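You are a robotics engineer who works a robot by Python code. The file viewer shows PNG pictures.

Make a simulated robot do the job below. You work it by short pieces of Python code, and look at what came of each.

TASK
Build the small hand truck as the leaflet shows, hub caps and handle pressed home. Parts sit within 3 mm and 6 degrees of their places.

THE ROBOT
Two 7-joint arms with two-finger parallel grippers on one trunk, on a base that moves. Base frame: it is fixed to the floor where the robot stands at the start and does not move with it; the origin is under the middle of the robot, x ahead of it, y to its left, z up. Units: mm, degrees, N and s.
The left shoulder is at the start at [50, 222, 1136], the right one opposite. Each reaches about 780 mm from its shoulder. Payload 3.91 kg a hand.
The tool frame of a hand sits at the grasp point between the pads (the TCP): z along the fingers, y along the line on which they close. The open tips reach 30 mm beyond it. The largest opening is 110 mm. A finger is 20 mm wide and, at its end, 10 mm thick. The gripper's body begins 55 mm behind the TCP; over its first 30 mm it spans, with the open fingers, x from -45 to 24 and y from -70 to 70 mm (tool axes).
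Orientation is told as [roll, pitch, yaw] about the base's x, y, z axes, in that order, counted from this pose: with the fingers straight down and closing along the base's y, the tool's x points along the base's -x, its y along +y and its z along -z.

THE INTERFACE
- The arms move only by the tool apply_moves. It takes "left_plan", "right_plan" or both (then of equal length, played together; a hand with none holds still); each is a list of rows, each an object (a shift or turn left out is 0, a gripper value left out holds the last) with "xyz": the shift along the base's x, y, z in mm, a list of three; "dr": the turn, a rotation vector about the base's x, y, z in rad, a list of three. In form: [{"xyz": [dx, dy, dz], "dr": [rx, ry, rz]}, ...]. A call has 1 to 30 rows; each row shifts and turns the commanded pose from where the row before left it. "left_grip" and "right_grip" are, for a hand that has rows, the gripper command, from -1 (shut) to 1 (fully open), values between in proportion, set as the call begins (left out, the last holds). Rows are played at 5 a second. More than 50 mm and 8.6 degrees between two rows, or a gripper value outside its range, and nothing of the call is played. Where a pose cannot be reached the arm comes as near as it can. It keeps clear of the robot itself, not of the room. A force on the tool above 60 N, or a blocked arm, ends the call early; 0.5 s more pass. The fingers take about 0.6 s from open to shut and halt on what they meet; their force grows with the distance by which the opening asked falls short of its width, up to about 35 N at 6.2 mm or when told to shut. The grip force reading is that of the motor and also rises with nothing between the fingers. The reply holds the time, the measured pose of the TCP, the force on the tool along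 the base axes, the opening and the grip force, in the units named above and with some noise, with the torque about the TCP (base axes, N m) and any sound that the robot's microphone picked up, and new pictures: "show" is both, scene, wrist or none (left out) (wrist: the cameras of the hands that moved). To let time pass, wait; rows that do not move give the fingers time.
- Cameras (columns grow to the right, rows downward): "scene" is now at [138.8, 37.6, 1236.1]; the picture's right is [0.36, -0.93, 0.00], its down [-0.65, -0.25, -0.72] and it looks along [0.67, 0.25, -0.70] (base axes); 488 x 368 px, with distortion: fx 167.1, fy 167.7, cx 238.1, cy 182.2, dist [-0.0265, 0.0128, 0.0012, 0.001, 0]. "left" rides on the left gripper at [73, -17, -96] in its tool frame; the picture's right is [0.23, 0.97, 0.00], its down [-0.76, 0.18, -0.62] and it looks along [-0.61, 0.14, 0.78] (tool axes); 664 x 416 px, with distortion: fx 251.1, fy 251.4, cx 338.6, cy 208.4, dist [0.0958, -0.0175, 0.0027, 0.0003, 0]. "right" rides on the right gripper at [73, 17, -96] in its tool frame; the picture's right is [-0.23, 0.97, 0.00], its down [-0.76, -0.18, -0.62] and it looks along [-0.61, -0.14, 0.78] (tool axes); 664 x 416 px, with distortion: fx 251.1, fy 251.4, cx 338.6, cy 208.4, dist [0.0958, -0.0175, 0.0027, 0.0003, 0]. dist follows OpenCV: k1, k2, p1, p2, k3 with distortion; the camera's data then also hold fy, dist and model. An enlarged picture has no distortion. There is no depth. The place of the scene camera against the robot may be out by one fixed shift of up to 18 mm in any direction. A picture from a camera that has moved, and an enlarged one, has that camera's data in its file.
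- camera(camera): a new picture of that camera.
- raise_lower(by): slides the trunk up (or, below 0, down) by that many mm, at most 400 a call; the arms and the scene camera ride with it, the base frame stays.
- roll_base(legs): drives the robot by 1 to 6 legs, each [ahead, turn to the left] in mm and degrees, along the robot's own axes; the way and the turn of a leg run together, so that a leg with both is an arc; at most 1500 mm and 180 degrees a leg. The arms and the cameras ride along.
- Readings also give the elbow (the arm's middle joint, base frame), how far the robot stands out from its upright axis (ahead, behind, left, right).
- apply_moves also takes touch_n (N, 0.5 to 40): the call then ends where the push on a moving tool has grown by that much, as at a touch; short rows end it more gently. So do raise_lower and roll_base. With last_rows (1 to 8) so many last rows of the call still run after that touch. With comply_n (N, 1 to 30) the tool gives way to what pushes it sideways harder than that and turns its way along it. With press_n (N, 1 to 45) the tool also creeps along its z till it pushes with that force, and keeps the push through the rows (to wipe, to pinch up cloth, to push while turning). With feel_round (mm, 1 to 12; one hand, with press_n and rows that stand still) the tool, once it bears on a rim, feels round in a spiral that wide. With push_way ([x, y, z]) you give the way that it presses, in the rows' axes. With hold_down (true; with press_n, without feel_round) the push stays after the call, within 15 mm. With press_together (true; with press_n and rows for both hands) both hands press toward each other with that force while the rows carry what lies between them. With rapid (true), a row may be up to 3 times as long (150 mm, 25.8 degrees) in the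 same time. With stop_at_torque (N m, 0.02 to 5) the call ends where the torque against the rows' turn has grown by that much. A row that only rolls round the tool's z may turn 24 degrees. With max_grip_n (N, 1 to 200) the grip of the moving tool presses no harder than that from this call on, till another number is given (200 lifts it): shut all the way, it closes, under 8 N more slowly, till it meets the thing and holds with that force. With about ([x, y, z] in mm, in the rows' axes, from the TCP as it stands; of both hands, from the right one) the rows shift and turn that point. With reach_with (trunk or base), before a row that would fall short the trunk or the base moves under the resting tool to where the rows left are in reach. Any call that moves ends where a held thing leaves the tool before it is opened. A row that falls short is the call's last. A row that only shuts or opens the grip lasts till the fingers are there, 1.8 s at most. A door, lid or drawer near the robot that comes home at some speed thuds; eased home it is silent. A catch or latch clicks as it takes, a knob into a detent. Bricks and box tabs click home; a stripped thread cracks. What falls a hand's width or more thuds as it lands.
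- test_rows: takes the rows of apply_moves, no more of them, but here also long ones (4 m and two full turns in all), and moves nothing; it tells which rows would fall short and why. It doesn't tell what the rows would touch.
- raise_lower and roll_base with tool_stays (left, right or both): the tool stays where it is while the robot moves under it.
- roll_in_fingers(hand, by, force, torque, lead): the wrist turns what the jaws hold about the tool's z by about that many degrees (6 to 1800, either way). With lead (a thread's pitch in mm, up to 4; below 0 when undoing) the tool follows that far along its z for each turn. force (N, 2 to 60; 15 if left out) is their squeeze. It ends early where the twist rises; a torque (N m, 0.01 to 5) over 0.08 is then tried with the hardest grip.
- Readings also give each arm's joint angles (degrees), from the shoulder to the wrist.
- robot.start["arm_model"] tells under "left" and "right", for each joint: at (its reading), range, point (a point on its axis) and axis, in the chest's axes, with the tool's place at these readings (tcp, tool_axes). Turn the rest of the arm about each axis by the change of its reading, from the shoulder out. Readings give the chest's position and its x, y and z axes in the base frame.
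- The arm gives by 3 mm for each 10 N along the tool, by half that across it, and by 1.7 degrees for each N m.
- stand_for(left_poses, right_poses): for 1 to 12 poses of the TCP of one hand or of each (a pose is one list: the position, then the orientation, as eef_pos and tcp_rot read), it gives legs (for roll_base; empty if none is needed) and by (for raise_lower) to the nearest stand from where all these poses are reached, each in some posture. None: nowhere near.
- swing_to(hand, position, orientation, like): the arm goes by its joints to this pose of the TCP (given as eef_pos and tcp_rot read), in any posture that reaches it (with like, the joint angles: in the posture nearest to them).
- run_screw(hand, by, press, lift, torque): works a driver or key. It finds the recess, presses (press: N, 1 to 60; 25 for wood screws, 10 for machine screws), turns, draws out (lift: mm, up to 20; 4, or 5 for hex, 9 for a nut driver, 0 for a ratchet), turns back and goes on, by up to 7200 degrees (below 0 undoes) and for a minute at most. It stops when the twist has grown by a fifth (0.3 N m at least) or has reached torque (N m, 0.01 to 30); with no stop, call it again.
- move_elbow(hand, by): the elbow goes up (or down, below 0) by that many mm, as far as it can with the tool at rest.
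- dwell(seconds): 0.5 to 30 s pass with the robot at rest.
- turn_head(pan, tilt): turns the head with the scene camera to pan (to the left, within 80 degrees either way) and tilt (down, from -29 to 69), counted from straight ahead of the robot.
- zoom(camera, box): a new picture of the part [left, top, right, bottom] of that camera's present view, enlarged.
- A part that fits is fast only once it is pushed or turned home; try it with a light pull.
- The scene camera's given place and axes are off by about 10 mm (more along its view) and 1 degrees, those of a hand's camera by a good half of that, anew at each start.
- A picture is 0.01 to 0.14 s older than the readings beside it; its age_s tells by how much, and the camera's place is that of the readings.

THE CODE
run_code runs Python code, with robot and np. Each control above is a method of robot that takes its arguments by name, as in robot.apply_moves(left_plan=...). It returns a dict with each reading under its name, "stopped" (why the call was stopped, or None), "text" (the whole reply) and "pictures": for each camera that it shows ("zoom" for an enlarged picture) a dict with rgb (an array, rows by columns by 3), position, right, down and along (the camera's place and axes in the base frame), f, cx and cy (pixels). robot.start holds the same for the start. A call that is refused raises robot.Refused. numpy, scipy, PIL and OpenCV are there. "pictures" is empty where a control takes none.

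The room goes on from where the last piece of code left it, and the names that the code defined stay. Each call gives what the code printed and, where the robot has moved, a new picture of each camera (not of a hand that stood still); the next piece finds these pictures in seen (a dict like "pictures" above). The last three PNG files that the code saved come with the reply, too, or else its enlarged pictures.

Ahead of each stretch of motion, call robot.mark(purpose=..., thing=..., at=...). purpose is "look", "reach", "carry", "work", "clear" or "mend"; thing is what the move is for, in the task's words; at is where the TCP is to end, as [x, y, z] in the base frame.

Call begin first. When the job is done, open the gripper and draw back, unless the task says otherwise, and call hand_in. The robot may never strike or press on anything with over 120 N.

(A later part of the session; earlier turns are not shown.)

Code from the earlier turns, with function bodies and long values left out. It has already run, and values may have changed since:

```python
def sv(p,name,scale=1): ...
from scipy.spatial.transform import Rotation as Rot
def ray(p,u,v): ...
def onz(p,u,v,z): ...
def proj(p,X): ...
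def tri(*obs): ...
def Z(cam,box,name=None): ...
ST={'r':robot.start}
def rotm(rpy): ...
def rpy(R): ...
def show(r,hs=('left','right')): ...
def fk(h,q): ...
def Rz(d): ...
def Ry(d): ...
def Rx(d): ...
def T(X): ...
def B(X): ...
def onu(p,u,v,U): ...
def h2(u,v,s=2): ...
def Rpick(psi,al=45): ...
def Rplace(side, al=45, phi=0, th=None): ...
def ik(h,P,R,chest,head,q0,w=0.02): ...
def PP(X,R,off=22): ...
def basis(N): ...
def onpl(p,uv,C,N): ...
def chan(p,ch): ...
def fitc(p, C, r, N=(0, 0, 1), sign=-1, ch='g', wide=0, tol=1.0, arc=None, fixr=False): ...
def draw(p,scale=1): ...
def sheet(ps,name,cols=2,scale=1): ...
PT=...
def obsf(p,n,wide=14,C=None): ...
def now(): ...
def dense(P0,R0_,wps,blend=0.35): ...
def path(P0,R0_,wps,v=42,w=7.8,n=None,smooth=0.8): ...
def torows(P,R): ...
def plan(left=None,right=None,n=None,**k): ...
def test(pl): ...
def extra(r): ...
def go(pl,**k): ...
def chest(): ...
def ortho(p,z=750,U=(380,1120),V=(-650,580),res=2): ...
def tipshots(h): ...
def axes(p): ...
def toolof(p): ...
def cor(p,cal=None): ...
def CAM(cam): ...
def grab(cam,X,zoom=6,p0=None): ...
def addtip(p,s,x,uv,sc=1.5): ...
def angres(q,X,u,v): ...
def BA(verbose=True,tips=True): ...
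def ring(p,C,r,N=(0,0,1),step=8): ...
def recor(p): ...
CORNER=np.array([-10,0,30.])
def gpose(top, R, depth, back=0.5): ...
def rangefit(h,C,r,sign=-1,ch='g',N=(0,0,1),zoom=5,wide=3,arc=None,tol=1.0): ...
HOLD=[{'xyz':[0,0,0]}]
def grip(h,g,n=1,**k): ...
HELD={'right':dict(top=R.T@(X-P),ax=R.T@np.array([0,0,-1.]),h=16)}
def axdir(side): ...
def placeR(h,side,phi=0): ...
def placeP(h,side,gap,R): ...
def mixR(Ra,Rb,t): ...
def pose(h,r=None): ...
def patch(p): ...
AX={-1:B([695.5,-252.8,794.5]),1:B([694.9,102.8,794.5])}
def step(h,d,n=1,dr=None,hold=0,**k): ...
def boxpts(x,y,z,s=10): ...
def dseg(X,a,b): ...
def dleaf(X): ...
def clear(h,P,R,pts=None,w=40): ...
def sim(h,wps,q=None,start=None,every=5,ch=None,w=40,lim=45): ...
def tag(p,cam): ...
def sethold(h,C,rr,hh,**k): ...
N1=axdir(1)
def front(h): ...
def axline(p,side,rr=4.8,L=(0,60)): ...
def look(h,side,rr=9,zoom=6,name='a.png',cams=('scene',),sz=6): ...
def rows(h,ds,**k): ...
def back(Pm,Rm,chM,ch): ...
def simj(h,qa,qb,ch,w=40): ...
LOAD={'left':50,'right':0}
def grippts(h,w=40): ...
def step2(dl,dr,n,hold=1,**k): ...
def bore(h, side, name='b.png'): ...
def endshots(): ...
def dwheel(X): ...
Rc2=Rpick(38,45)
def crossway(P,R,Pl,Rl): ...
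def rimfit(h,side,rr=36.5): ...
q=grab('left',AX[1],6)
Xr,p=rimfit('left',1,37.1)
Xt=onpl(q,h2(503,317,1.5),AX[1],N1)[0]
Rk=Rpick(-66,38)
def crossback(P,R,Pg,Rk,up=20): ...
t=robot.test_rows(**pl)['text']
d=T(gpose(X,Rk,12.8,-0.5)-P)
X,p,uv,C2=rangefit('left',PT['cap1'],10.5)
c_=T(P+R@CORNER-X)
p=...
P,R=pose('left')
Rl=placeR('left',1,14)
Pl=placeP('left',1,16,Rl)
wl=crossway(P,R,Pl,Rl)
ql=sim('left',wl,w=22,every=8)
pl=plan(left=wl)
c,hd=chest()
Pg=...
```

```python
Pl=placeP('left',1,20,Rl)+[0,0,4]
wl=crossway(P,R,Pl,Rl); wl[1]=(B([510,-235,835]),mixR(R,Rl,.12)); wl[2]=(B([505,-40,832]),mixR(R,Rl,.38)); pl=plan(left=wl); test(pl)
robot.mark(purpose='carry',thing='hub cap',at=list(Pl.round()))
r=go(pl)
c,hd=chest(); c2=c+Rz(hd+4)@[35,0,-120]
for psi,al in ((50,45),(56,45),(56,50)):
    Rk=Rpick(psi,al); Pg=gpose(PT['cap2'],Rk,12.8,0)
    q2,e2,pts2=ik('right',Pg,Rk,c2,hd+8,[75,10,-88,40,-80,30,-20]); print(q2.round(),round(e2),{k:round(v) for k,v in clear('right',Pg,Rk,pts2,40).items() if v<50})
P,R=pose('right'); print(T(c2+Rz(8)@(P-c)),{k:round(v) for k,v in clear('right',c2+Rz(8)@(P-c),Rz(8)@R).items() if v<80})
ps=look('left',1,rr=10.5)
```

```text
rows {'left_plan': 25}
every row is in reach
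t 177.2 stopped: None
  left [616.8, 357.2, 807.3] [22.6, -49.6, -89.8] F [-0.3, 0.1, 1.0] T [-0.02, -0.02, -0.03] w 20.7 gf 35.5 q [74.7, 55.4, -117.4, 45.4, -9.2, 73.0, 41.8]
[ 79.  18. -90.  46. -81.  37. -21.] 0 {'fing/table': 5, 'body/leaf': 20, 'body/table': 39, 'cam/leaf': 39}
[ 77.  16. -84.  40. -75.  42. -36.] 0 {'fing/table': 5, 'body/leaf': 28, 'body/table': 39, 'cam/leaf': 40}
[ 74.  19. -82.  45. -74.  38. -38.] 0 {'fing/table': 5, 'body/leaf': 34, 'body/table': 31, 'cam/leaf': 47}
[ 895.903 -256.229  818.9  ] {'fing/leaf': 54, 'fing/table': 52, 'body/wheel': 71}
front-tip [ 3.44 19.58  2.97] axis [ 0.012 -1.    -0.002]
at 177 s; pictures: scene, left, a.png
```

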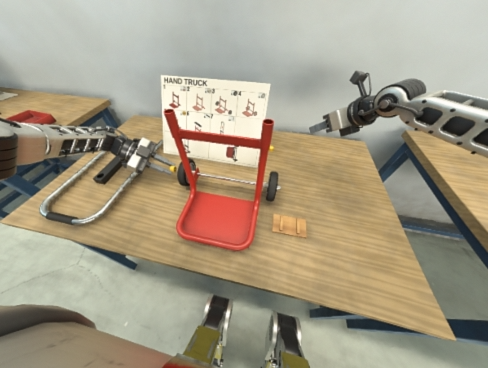

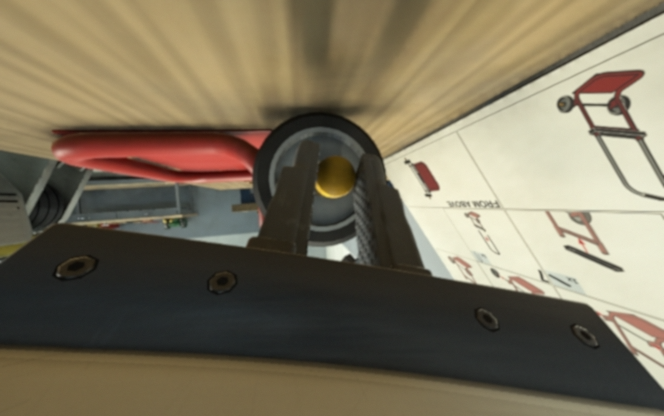

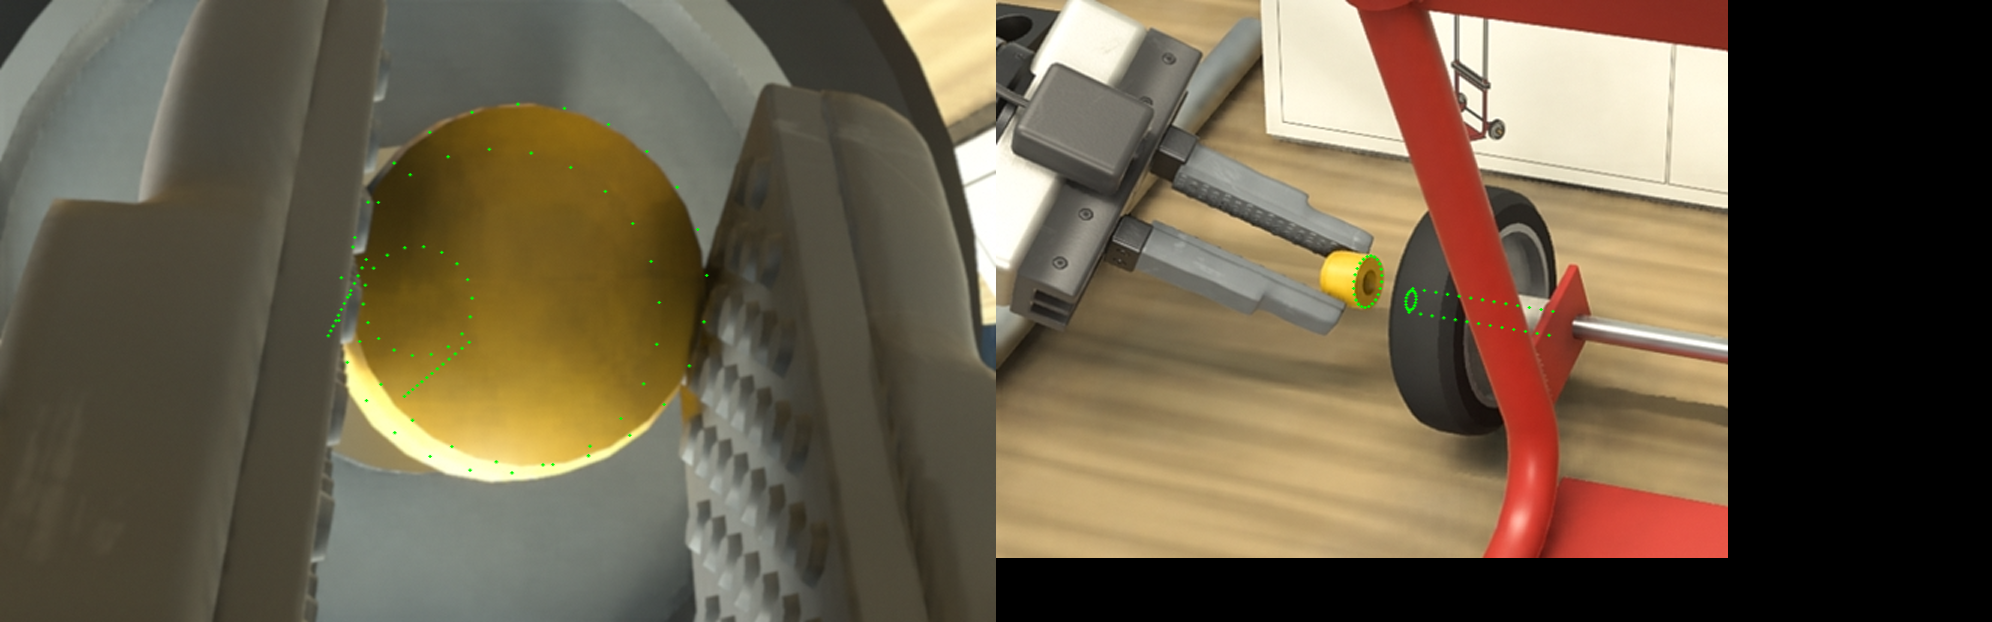

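```python
Rc2=Rpick(55,45); Pg=gpose(PT['cap2'],Rc2,12.8,0)
robot.mark(purpose='reach',thing='second hub cap',at=list(Pg.round()))
r=robot.roll_base(legs=[[35,8]],tool_stays='left'); ST['r']=r; extra(r); show(r)
if not r['stopped']:
    r=robot.raise_lower(by=-120,tool_stays='left'); ST['r']=r; extra(r); show(r)
print(T(r['chest position']),r['robot x, y, heading'],T(pose('right')[0]))
p=grab('right',PT['cap2']); o=obsf(p,'cap2',5)
wr=[(Pg+B([-5,-10,35]),Rc2),(Pg+[0,0,19],Rc2,20)]; sim('right',wr); pl=plan(right=wr); pl['right_plan']+=HOLD; test(pl)
```

```text
t 179.2 stopped: None
  left [617.2, 356.9, 807.0] [22.1, -49.7, -89.8] F [-0.7, 0.6, 0.6] T [0.0, 0.01, 0.02] w 20.7 gf 34.8 q [77.5, 48.8, -119.7, 48.6, -10.7, 71.3, 43.0]
  right [929.8, 18.8, 940.3] [0.0, 45.1, -116.8] F [-0.4, -0.3, 0.4] T [-0.02, 0.01, 0.01] w 39.9 gf 0.0 q [78.2, 33.8, -81.6, 74.8, -102.2, 44.1, 3.2]
t 181.6 stopped: None
  left [617.3, 357.0, 807.7] [22.1, -49.7, -89.8] F [-0.4, -1.7, 0.7] T [-0.03, -0.03, 0.02] w 20.7 gf 35.1 q [97.1, 58.2, -122.1, 64.7, -18.2, 72.8, 57.8]
  right [929.4, 19.9, 819.9] [0.1, 45.1, -116.9] F [-0.7, -0.4, -0.1] T [-0.01, -0.03, 0.01] w 39.9 gf 0.1 q [78.1, 33.7, -81.3, 74.7, -102.3, 44.2, 3.2]
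[ 241.49  -228.448 1011.4  ] [299.8, -140.8, 24.9] [ 893.272 -257.38   819.9  ]
right cap2 [ 949.047 -203.514  756.645] 10.43 [326.75  198.618] (0.048, 89)
4 [ 76.  15. -74.  41. -87.  47. -32.] e0 elbow [ 610. -463.  944.] wrist [ 864. -326.  925.] tcp [ 941. -216.  791.]
  clear {'fing/table': (24, 4), 'body/leaf': (29, 4), 'cam/leaf': (35, 4)}
rows {'right_plan': 5}
every row is in reach
at 182 s; pictures: scene, right, 589_zoom.png
```

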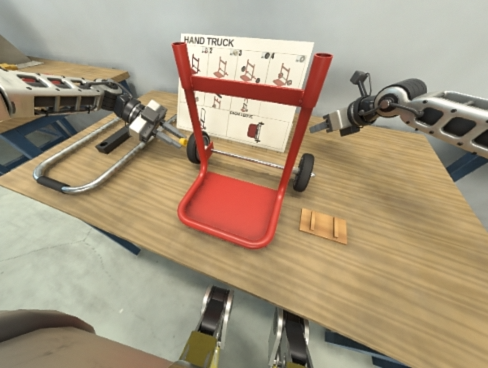

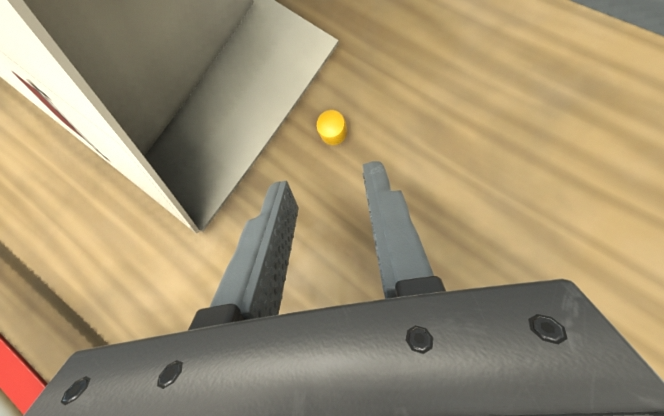

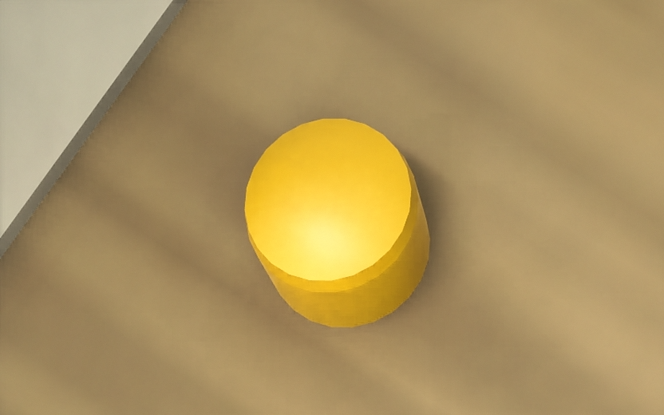

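```python
import inspect
print({k:len(v) for k,v in pl.items()})
for h in ('left','right'):
    P,R=pose(h); print(h,T(P).round(1),rpy(R))
```

```text
{'right_plan': 5}
left [695.5 157.3 807.7] [ 22.1 -49.7 -89.8]
right [ 893.3 -257.4  819.9] [   0.1   45.1 -116.9]
at 182 s; pictures: none, as the robot has not moved
```

```python
robot.mark(purpose='reach',thing='second hub cap',at=[float(x) for x in Pg])
r=go(pl)
P,R=pose('right'); print(T(P),T(Pg),rpy(R),rpy(Rc2))
X,p,uv,C2=rangefit('right',PT['cap2'],10.5)
print(T(PT['cap2']))
sheet([p],'a.png',1,1.5)
```

```text
t 182.7 stopped: None
  right [962.6, 74.6, 791.4] [-0.5, 45.0, -107.9] F [0.1, 0.5, 0.0] T [-0.02, 0.01, -0.02] w 39.9 gf 0.1 q [75.9, 15.2, -74.5, 40.9, -84.9, 47.0, -32.6]
[ 941.237 -215.028  791.4  ] [ 940.823 -215.98   772.129] [  -0.5   45.  -107.9] [   0.    45.  -107.7]
fit [ 949.62 -202.81  756.65] r 10.463 (0.05, 88) -> by size [ 949.6  -202.69  756.12]
[ 948.935 -204.395  756.645]
at 183 s; pictures: scene, right, a.png
```

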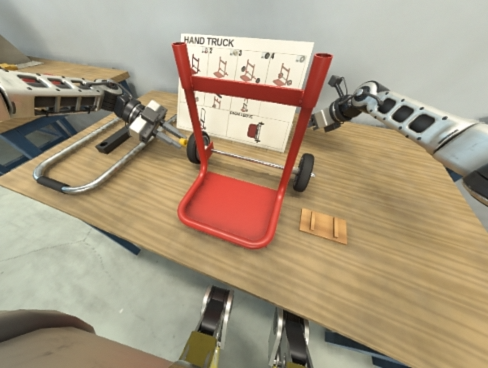

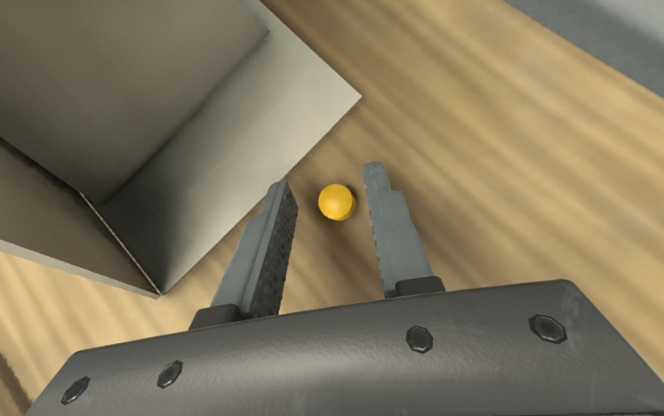

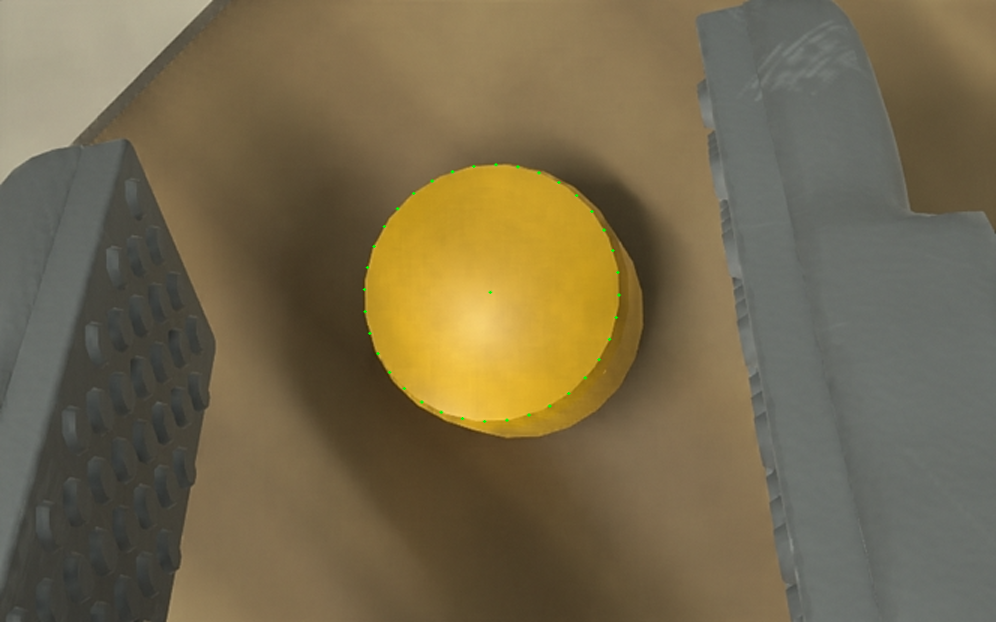

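```python
X2=(X+C2)/2
P,R=pose('right'); d=T(gpose(X2,Rc2,12.8,0)-P); print(d)
r=rows('right',[d*0.45,d*0.35,d*0.2,[0,0,0]])
X,p,uv,C2=rangefit('right',X2,10.5)
P,R=pose('right'); print('err',T(gpose(X,R,12.8,0)-P))
sheet([p],'a.png',1,1.2)
```

```text
[  0.264   0.693 -19.533]
t 183.7 stopped: None
  right [962.8, 73.9, 772.0] [-0.4, 45.0, -107.9] F [0.5, 0.1, -0.1] T [-0.02, 0.0, 0.0] w 39.9 gf 0.1 q [74.1, 14.1, -74.3, 38.8, -84.6, 45.4, -34.8]
  moved [ -0.   -0.7 -19.4] F [ 0.5 -0.1 -0.1]
fit [ 949.76 -204.06  756.38] r 10.465 (0.048, 90) -> by size [ 949.74 -203.96  755.95]
err [ 0.543  0.124 -0.57 ]
at 184 s; pictures: scene, right, a.png
```

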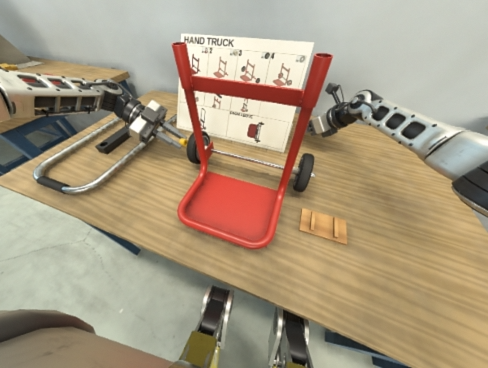

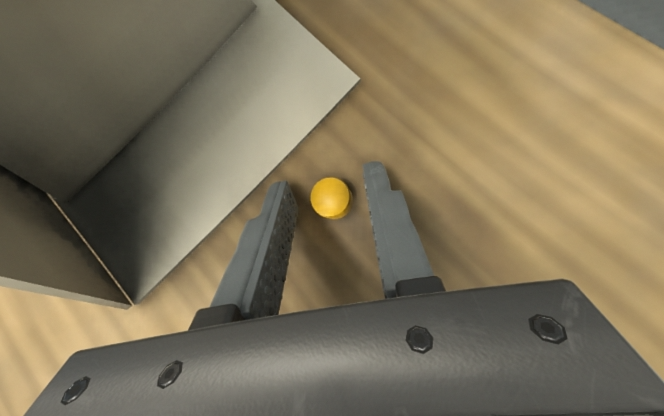

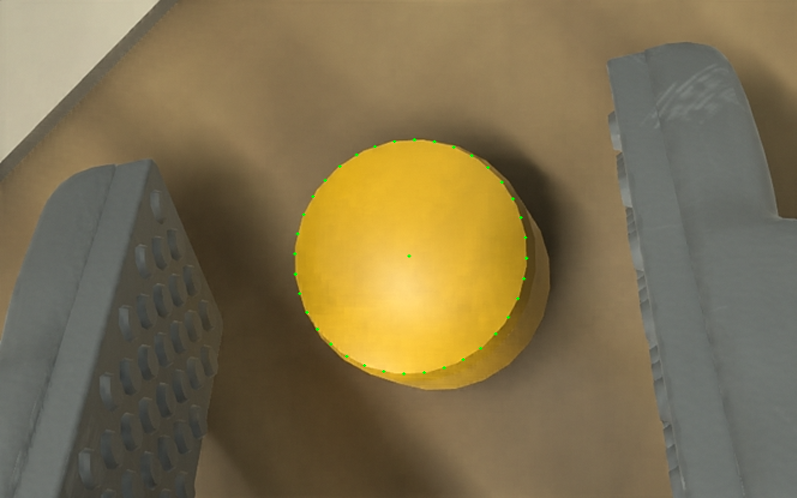

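```python
r=grip('right',-1)
p=sethold('right',X,10.5,15.3); LOAD['right']=11
sheet([p],'a.png',1,1.2)
P,R=pose('right'); Rp=placeR('right',-1); Pp=placeP('right',-1,14,Rp)
print(T(Pp),rpy(Rp))
```

```text
t 184.2 stopped: None
  right [962.8, 74.0, 772.0] [-0.4, 45.0, -107.9] F [-0.3, -0.5, -0.2] T [0.02, -0.03, 0.03] w 20.8 gf 34.8 q [74.1, 14.1, -74.3, 38.8, -84.5, 45.4, -34.8]
fit [ 949.44 -203.62  755.95] r 10.529 (0.033, 57) -> by size [ 949.45 -203.71  756.31]
{'top': array([-0.851, -0.034, 21.343]), 'ax': array([-0.707,  0.005,  0.707]), 'h': 15.3}
[ 696.052 -298.293  807.891] [ -0.    -44.999 107.225]
at 184 s; pictures: scene, right, a.png
```

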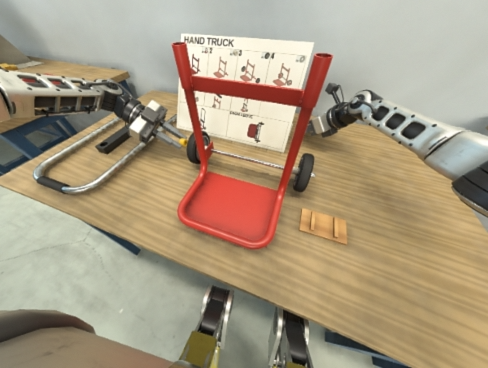

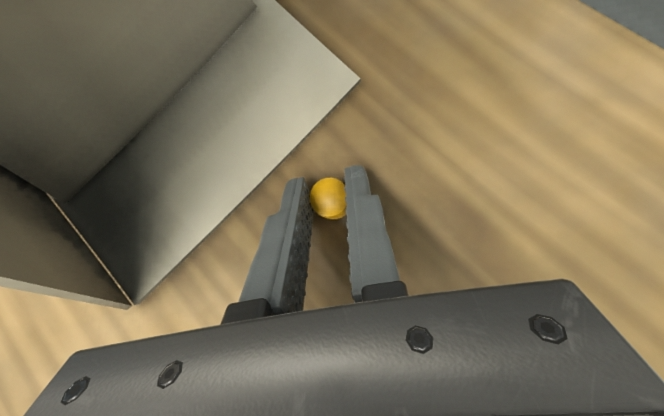

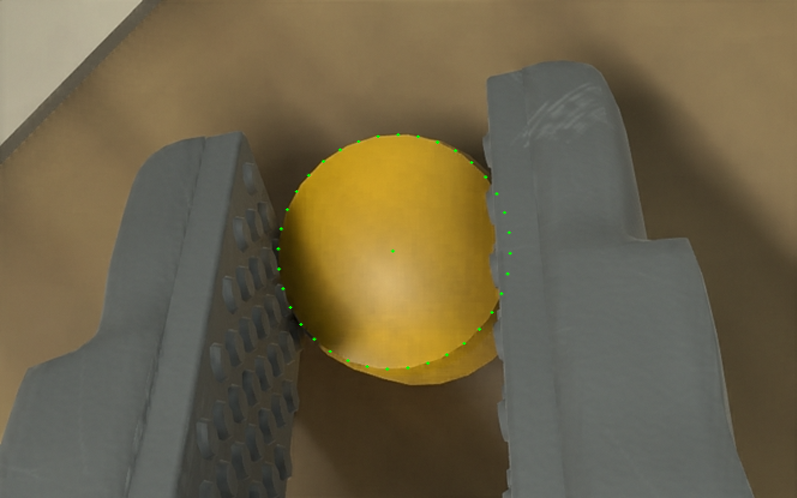

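```python
P,R=pose('right')
print(np.degrees(Rot.from_matrix(Rp@R.T).as_rotvec()))
for phi in (0,):
    Rp=placeR('right',-1,phi); Pp=placeP('right',-1,12,Rp)
    wr=[(P+B([-6,-10,22]),R,25),(B([895,-290,840]),mixR(R,Rp,0.08)),(B([770,-375,870]),mixR(R,Rp,0.6)),(Pp+B([6,-38,18]),mixR(R,Rp,0.97)),(Pp,Rp,18)]
    sim('right',wr,w=21)
    pl=plan(right=wr); test(pl)
```

```text
[   0.107  112.446 -107.204]
5 [ 80.  38. -77.  73. -87.  55.   4.] e0 elbow [ 583. -578.  972.] wrist [ 813. -403.  988.] tcp [ 880. -300.  844.]
10 [ 82.  49. -78.  85. -82.  64.  42.] e0 elbow [ 557. -622.  986.] wrist [ 778. -439. 1014.] tcp [ 822. -340.  858.]
15 [ 82.  58. -78.  94. -72.  68.  76.] e0 elbow [ 523. -660.  993.] wrist [ 746. -479. 1022.] tcp [ 765. -372.  866.]
20 [ 79.  61. -81. 102. -66.  61. 111.] e0 elbow [ 510. -670.  983.] wrist [ 718. -469.  982.] tcp [ 720. -345.  838.]
25 [ 76.  58. -85. 107. -69.  50. 134.] e0 elbow [ 521. -659.  970.] wrist [ 696. -431.  942.] tcp [ 696. -296.  808.]
  clear {'fing/table': (15, 1), 'fing/wheel': (28, 25), 'body/leaf': (33, 1), 'cam/leaf': (41, 1), 'load/table': (13, 1), 'load/wheel': (26, 25)}
rows {'right_plan': 25}
every row is in reach
at 184 s; pictures: scene
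```

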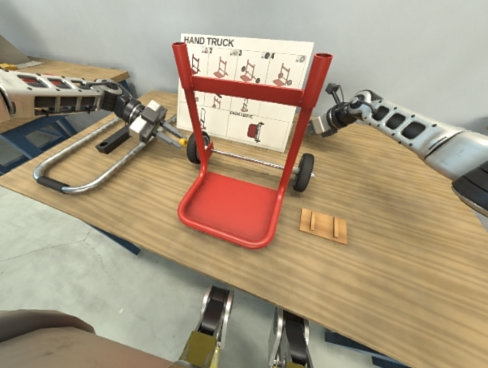

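```python
robot.mark(purpose='carry',thing='second hub cap',at=[float(x) for x in Pp])
r=go(pl)
def capcheck(hs=(('left',1),('right',-1)),name='a.png'):
    ps=[];out={}
    for h,side in hs:
        X,p=rimfit(h,side,37.1); tip=X-axdir(side)*15.3+[0,0,0.3]
        P,R=pose(h); H=HELD[h]; t=P+R@H['top']; f=t+R@H['ax']*H['h']
        print(h,'tip',T(tip).round(2),'AX',T(AX[side]).round(2),'front-tip',T(f-tip).round(2),'axis',T(R@H['ax']),'axdir',T(axdir(side)))
        ring(p,t,10.5,axdir(side),15); ring(p,tip,4,axdir(side),15); ps.append(p); out[h]=T(tip-f)
    for h,side in hs:
        q=grab('scene',AX[side],6); axline(q,side); ps.append(q)
    sheet(ps,name,2,1.3); return out
E=capcheck()
```

```text
t 189.7 stopped: None
  right [750.9, -75.6, 808.7] [-0.3, -45.0, 107.5] F [-0.2, 1.0, 0.7] T [-0.03, 0.0, 0.0] w 20.8 gf 34.9 q [75.2, 58.0, -84.7, 107.1, -69.0, 49.7, 134.0]
rim [695.08  87.5  792.69] 37.156 (0.003, 55) by size [695.06  87.77 792.72]
left tip [695.   103.07 793.02] AX [694.7 104.5 793.1] front-tip [ 3.01 19.31  2.48] axis [ 0.007 -1.    -0.004] axdir [ 0.004 -1.     0.   ]
rim [ 696.1  -236.3   792.97] 37.332 (0.056, 56) by size [ 695.96 -237.38  793.12]
right tip [ 696.01 -252.68  793.42] AX [ 696.  -253.3  793.4] front-tip [ -1.54 -11.8    0.79] axis [-0.005  1.     0.   ] axdir [-0.004  1.     0.   ]
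at 190 s; pictures: scene, right, a.png
```

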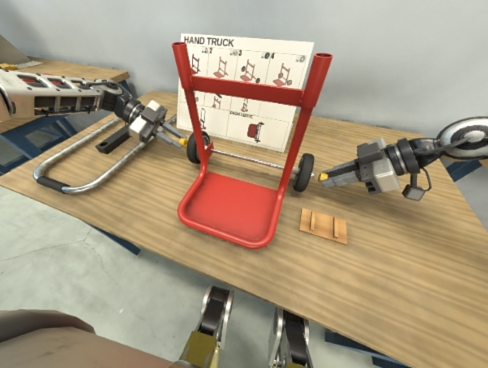

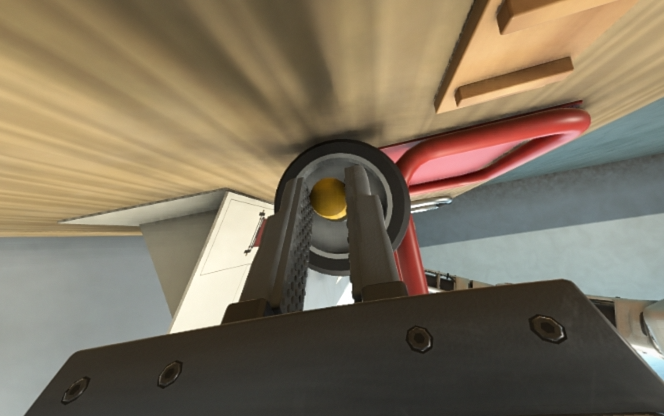

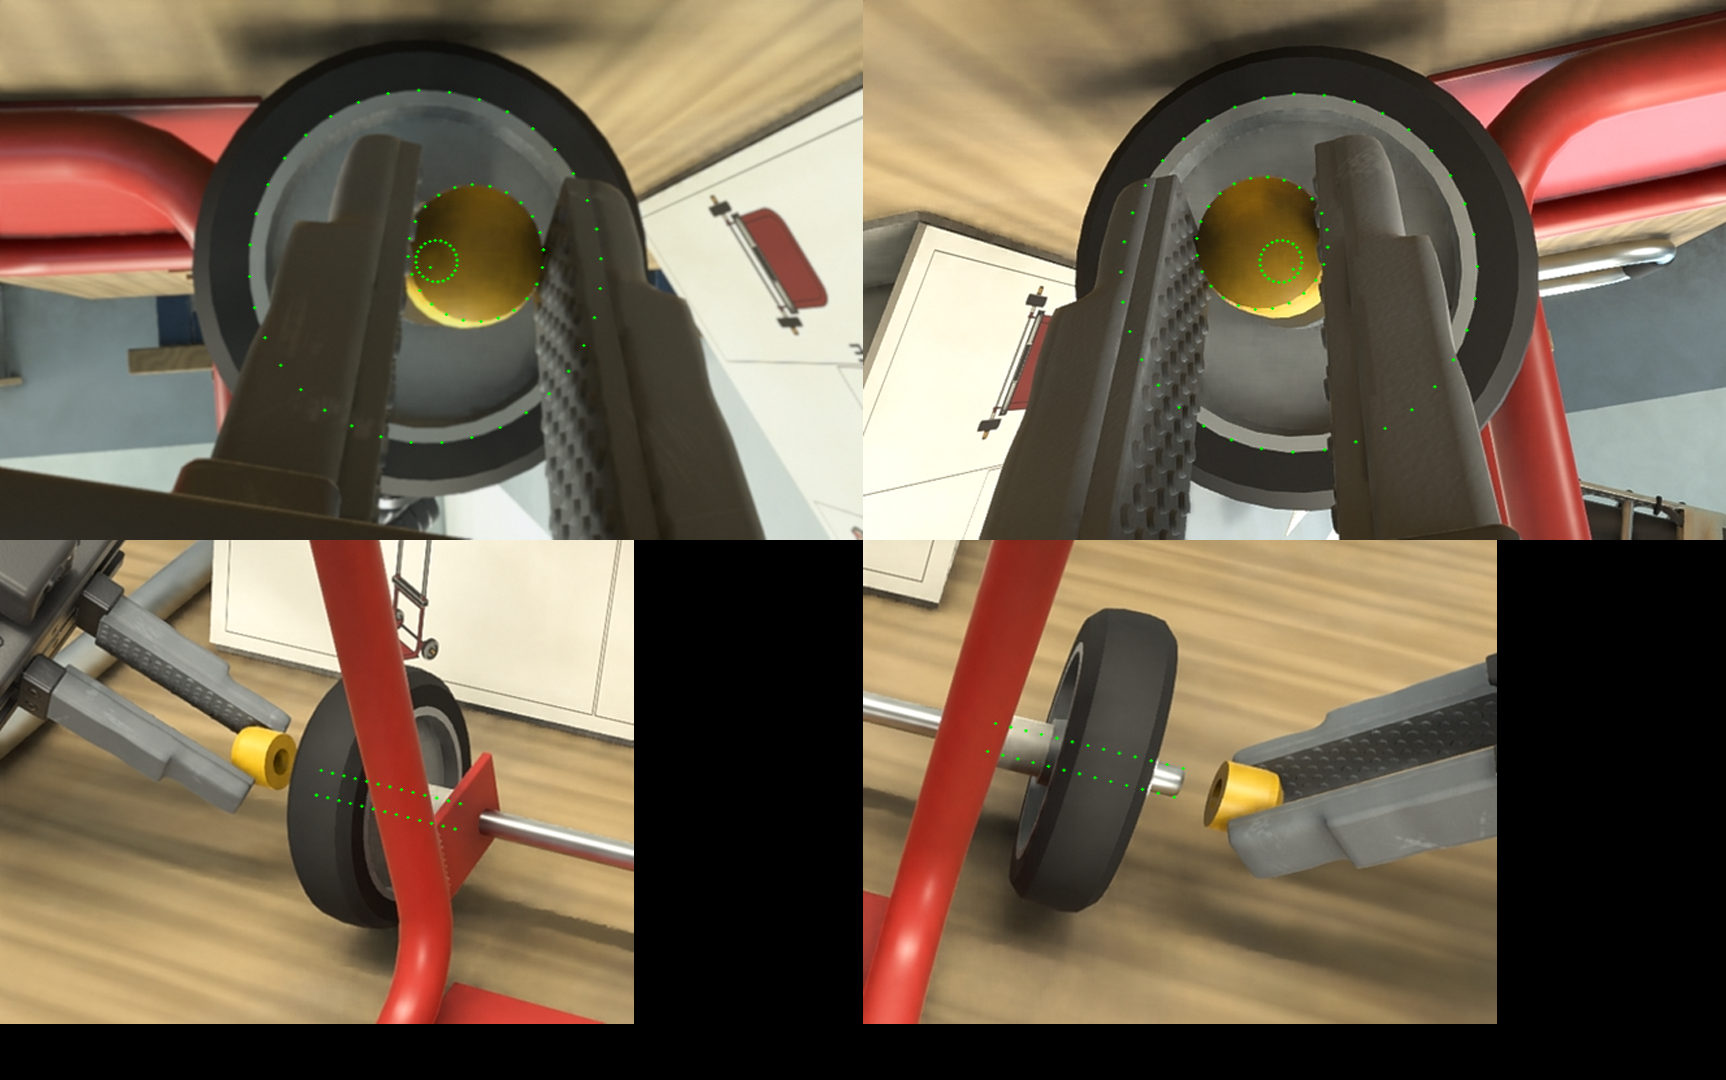

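```python
dl=E['left']+[0,3,0]; dr=E['right']-[0,3.3,0]
print(dl,dr)
robot.mark(purpose='carry',thing='hub caps',at=[float(x) for x in pose('right')[0]+B(dr)])
r=step2(dl,dr,3,hold=2)
E=capcheck()
```

```text
[ -3.007 -16.306  -2.478] [ 1.544  8.504 -0.786]
t 190.8 stopped: None
  left [618.7, 340.2, 805.4] [22.1, -49.6, -89.7] F [-0.5, -0.3, -0.7] T [0.03, -0.02, 0.0] w 20.7 gf 35.2 q [97.8, 59.1, -122.2, 69.5, -19.1, 69.3, 59.5]
  right [750.6, -68.9, 808.2] [-0.3, -45.1, 107.8] F [-0.2, -0.4, 0.0] T [-0.01, -0.02, 0.0] w 20.8 gf 34.3 q [75.3, 56.7, -85.0, 106.6, -69.8, 49.2, 135.0]
  moved left [ -3.3 -15.1  -1.4] F [-0.6 -0.1 -0.7]
  moved right [ 1.7  6.5 -0.5] F [-0.3 -0.3  0. ]
rim [695.22  87.5  792.66] 37.521 (0.003, 63) by size [695.    89.36 792.83]
left tip [694.95 104.66 793.13] AX [694.7 104.5 793.1] front-tip [-0.28  2.63  0.96] axis [ 0.007 -1.    -0.004] axdir [ 0.004 -1.     0.   ]
rim [ 696.4  -236.3   794.27] 37.537 (0.058, 56) by size [ 696.15 -238.25  794.54]
right tip [ 696.21 -253.55  794.84] AX [ 696.  -253.3  793.4] front-tip [-0.2  -4.43 -1.08] axis [-0.01   1.     0.002] axdir [-0.004  1.     0.   ]
at 191 s; pictures: scene, right, left, a.png
```

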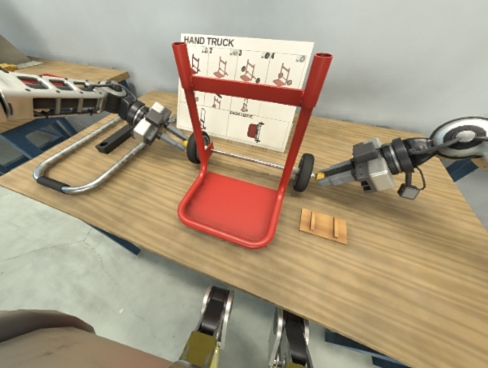

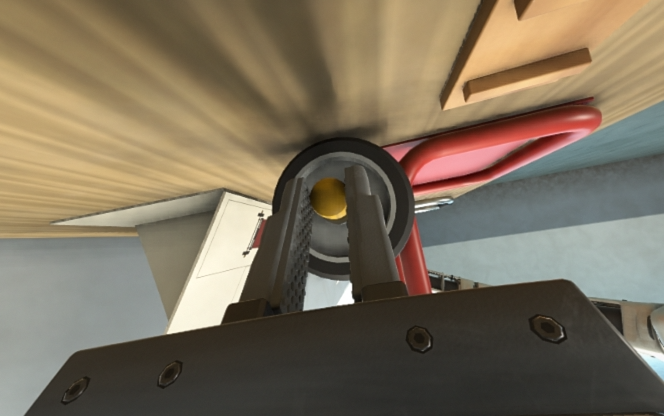

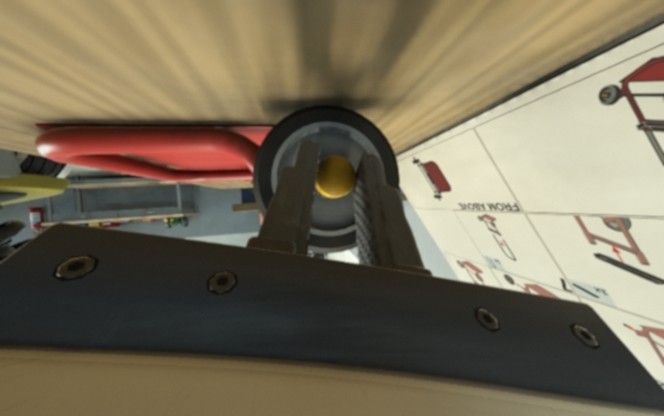

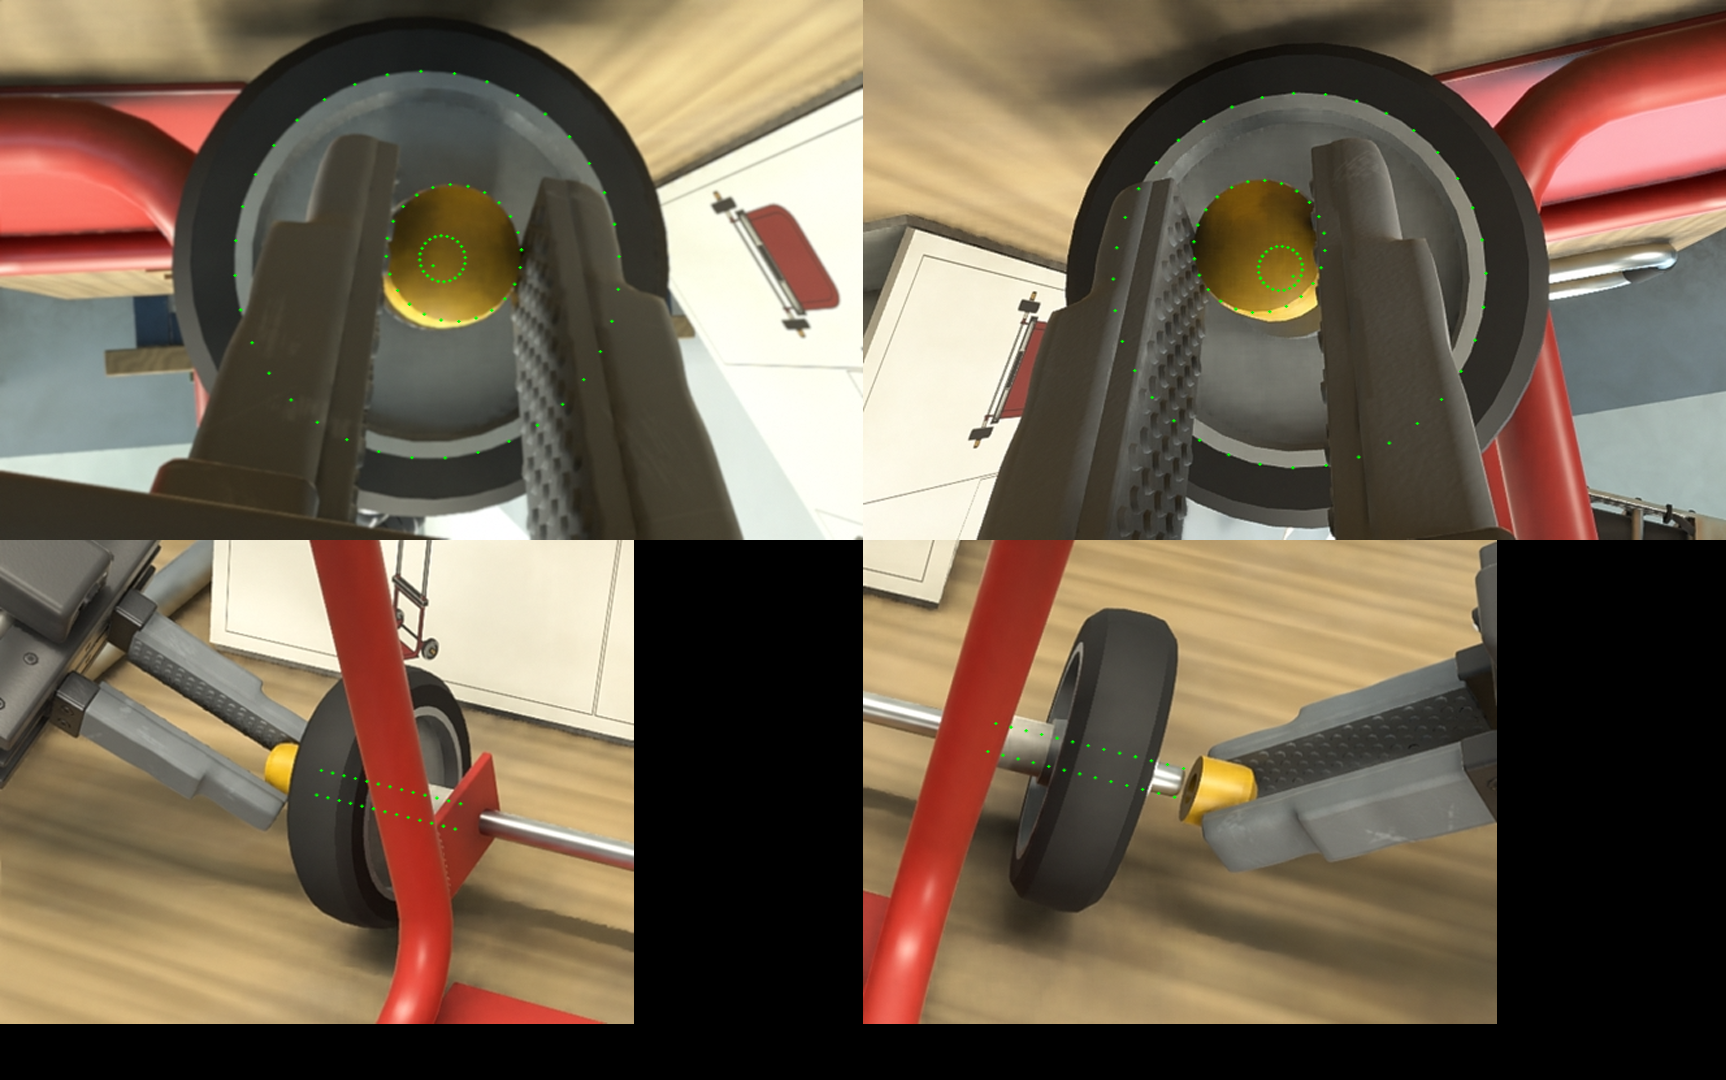

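```python
dl=E['left']+[0,1.0,0]; dr=E['right']-[0,1.2,0]
r=step2(dl,dr,1,hold=2)
E=capcheck()
```

```text
t 191.5 stopped: None
  left [618.6, 338.9, 804.6] [22.1, -49.7, -89.8] F [1.0, -0.6, 0.1] T [-0.04, 0.02, -0.02] w 20.7 gf 34.8 q [97.5, 58.9, -122.1, 69.4, -19.0, 69.1, 59.3]
  right [749.5, -65.8, 807.7] [-0.3, -45.1, 107.8] F [0.4, -0.3, 0.9] T [0.0, -0.04, 0.01] w 20.8 gf 34.4 q [75.5, 56.2, -85.0, 106.7, -70.2, 49.1, 135.6]
  moved left [-0.5 -1.2 -0.8] F [ 0.8 -0.9  0.1]
  moved right [-0.1  3.3 -0.5] F [ 0.3 -0.4  0.9]
rim [694.3  87.5 793.7] 37.483 (0.058, 63) by size [694.1   89.18 793.84]
left tip [694.05 104.48 794.14] AX [694.7 104.5 793.1] front-tip [ 0.08  1.57 -0.79] axis [ 0.005 -1.    -0.002] axdir [ 0.004 -1.     0.   ]
rim [ 696.37 -236.3   792.65] 37.526 (0.051, 56) by size [ 696.12 -238.16  792.93]
right tip [ 696.17 -253.46  793.23] AX [ 696.  -253.3  793.4] front-tip [-0.29 -1.22  0.03] axis [-0.01   1.     0.002] axdir [-0.004  1.     0.   ]
at 192 s; pictures: scene, right, a.png
```

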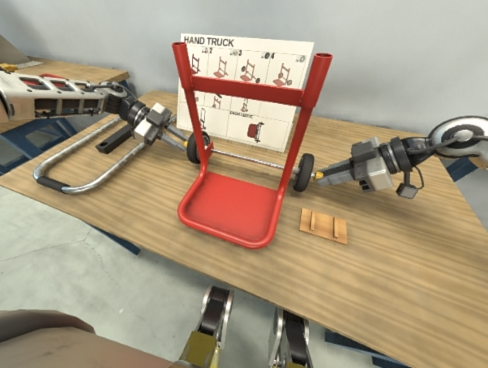

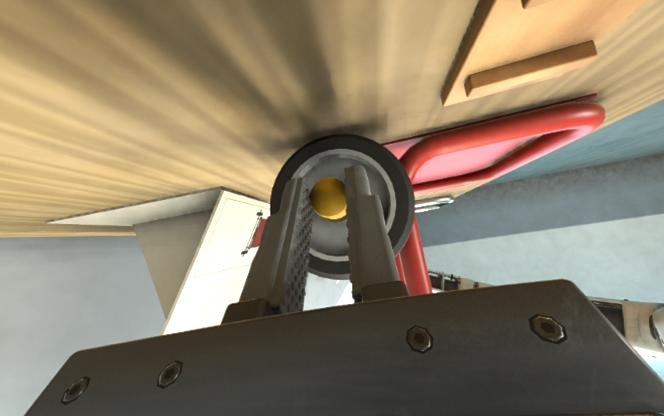

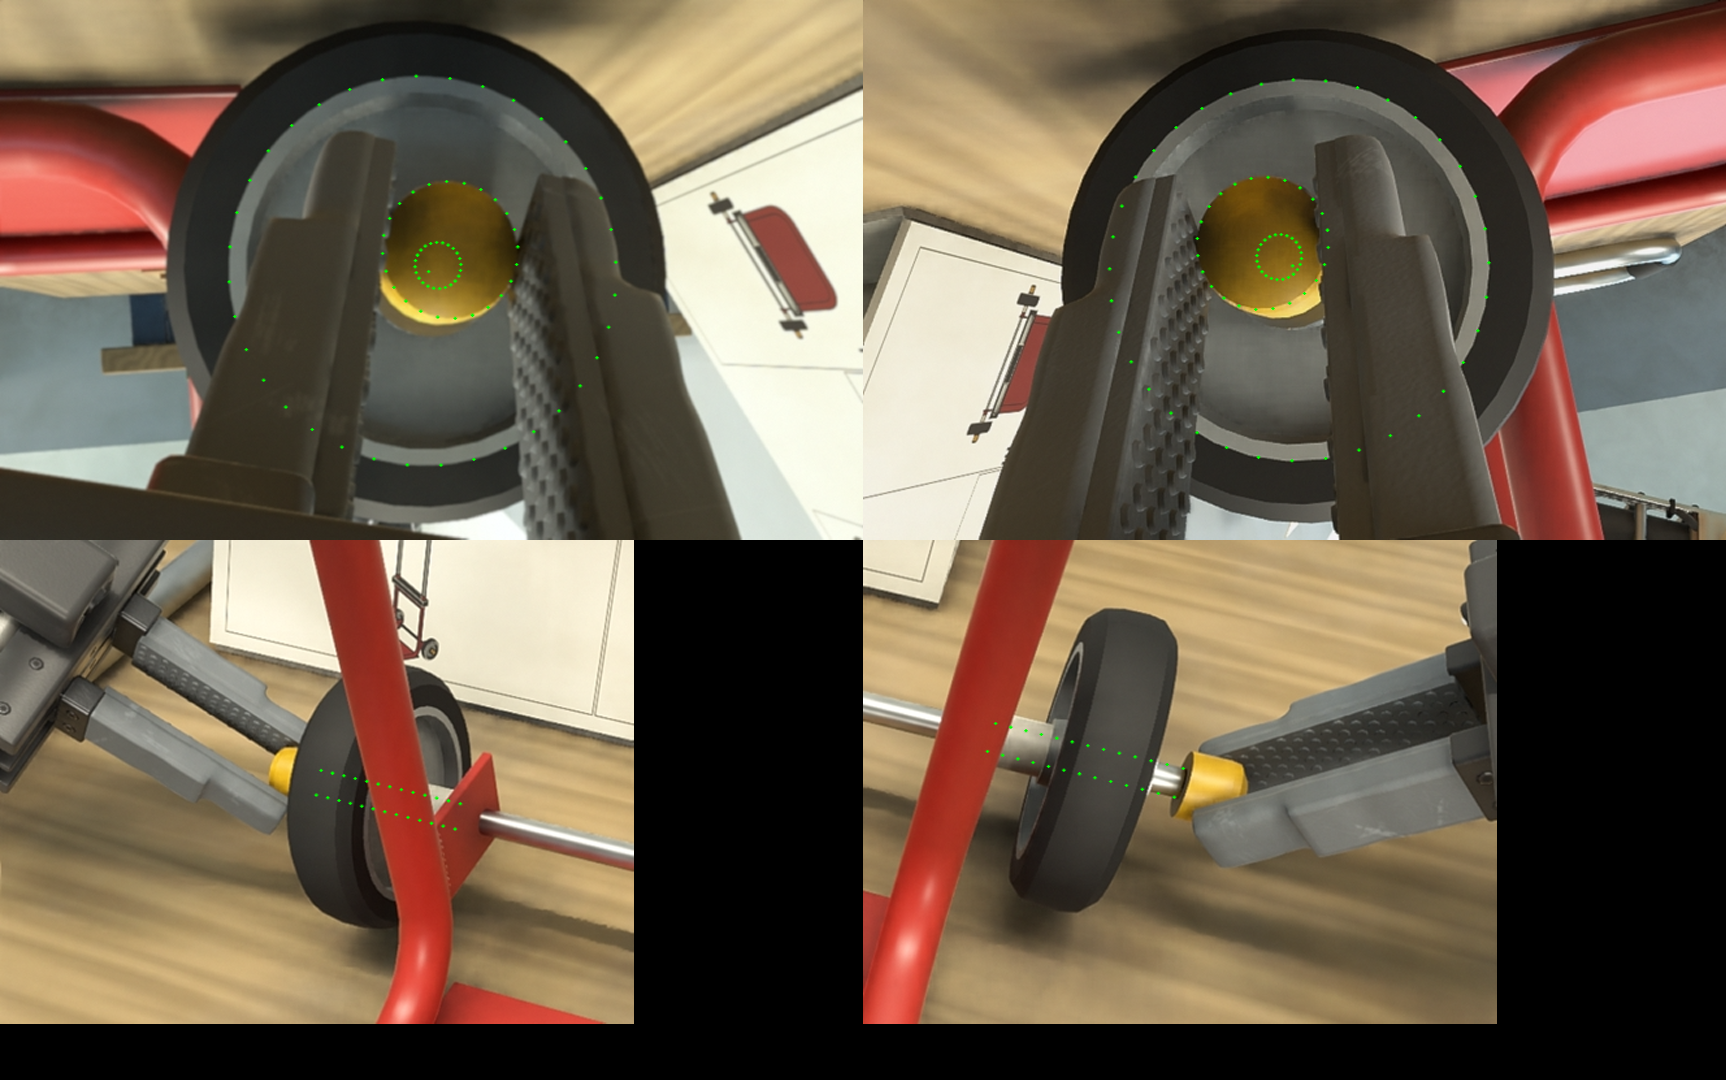

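```python
def rows2(dl,dr,**k):
    P0={h:pose(h)[0] for h in ('left','right')}
    r=go({h+'_plan':[{'xyz':[float(x) for x in B(d)]} for d in ds] for h,ds in (('left',dl),('right',dr))},**k)
    for h in P0: print('  moved',h,T(pose(h)[0]-P0[h]).round(1),'F',T(r[h+'_force']).round(1))
    return r
robot.mark(purpose='work',thing='hub caps',at=[float(x) for x in pose('right')[0]+B([0,12,0])])
r=rows2([[0,-1.3,0.55]]+[[0,-1,0]]*9,[[0.2,1,0]]+[[0,1,0]]*9,touch_n=8,comply_n=1.5)
E=capcheck()
```

```text
t 194.0 stopped: None
  left [622.2, 328.0, 804.6] [22.1, -49.7, -89.8] F [-0.1, 0.4, -0.6] T [0.03, -0.02, 0.0] w 20.7 gf 35.4 q [97.9, 59.1, -122.1, 71.9, -19.5, 67.1, 60.6]
  right [745.9, -56.1, 808.6] [-0.2, -45.1, 107.8] F [-0.8, -0.8, 0.1] T [-0.02, 0.01, 0.02] w 20.8 gf 35.2 q [75.8, 54.5, -85.3, 106.3, -71.2, 48.7, 137.2]
  moved left [  0.2 -11.5   0. ] F [ 0.   0.4 -0.6]
  moved right [-0.6 10.3  0.9] F [-1.  -0.5  0.1]
rim [694.53  87.5  792.86] 37.46 (0.003, 63) by size [694.35  88.97 793.  ]
left tip [694.29 104.27 793.3 ] AX [694.7 104.5 793.1] front-tip [ 0.02 -9.69  0.05] axis [ 0.005 -1.    -0.002] axdir [ 0.004 -1.     0.   ]
rim [ 695.33 -236.3   793.4 ] 37.547 (0.055, 66) by size [ 695.08 -238.13  793.7 ]
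right tip [ 695.13 -253.43  794.  ] AX [ 696.  -253.3  793.4] front-tip [0.14 9.08 0.17] axis [-0.011  1.     0.002] axdir [-0.004  1.     0.   ]
at 194 s; pictures: scene, right, left, a.png
```

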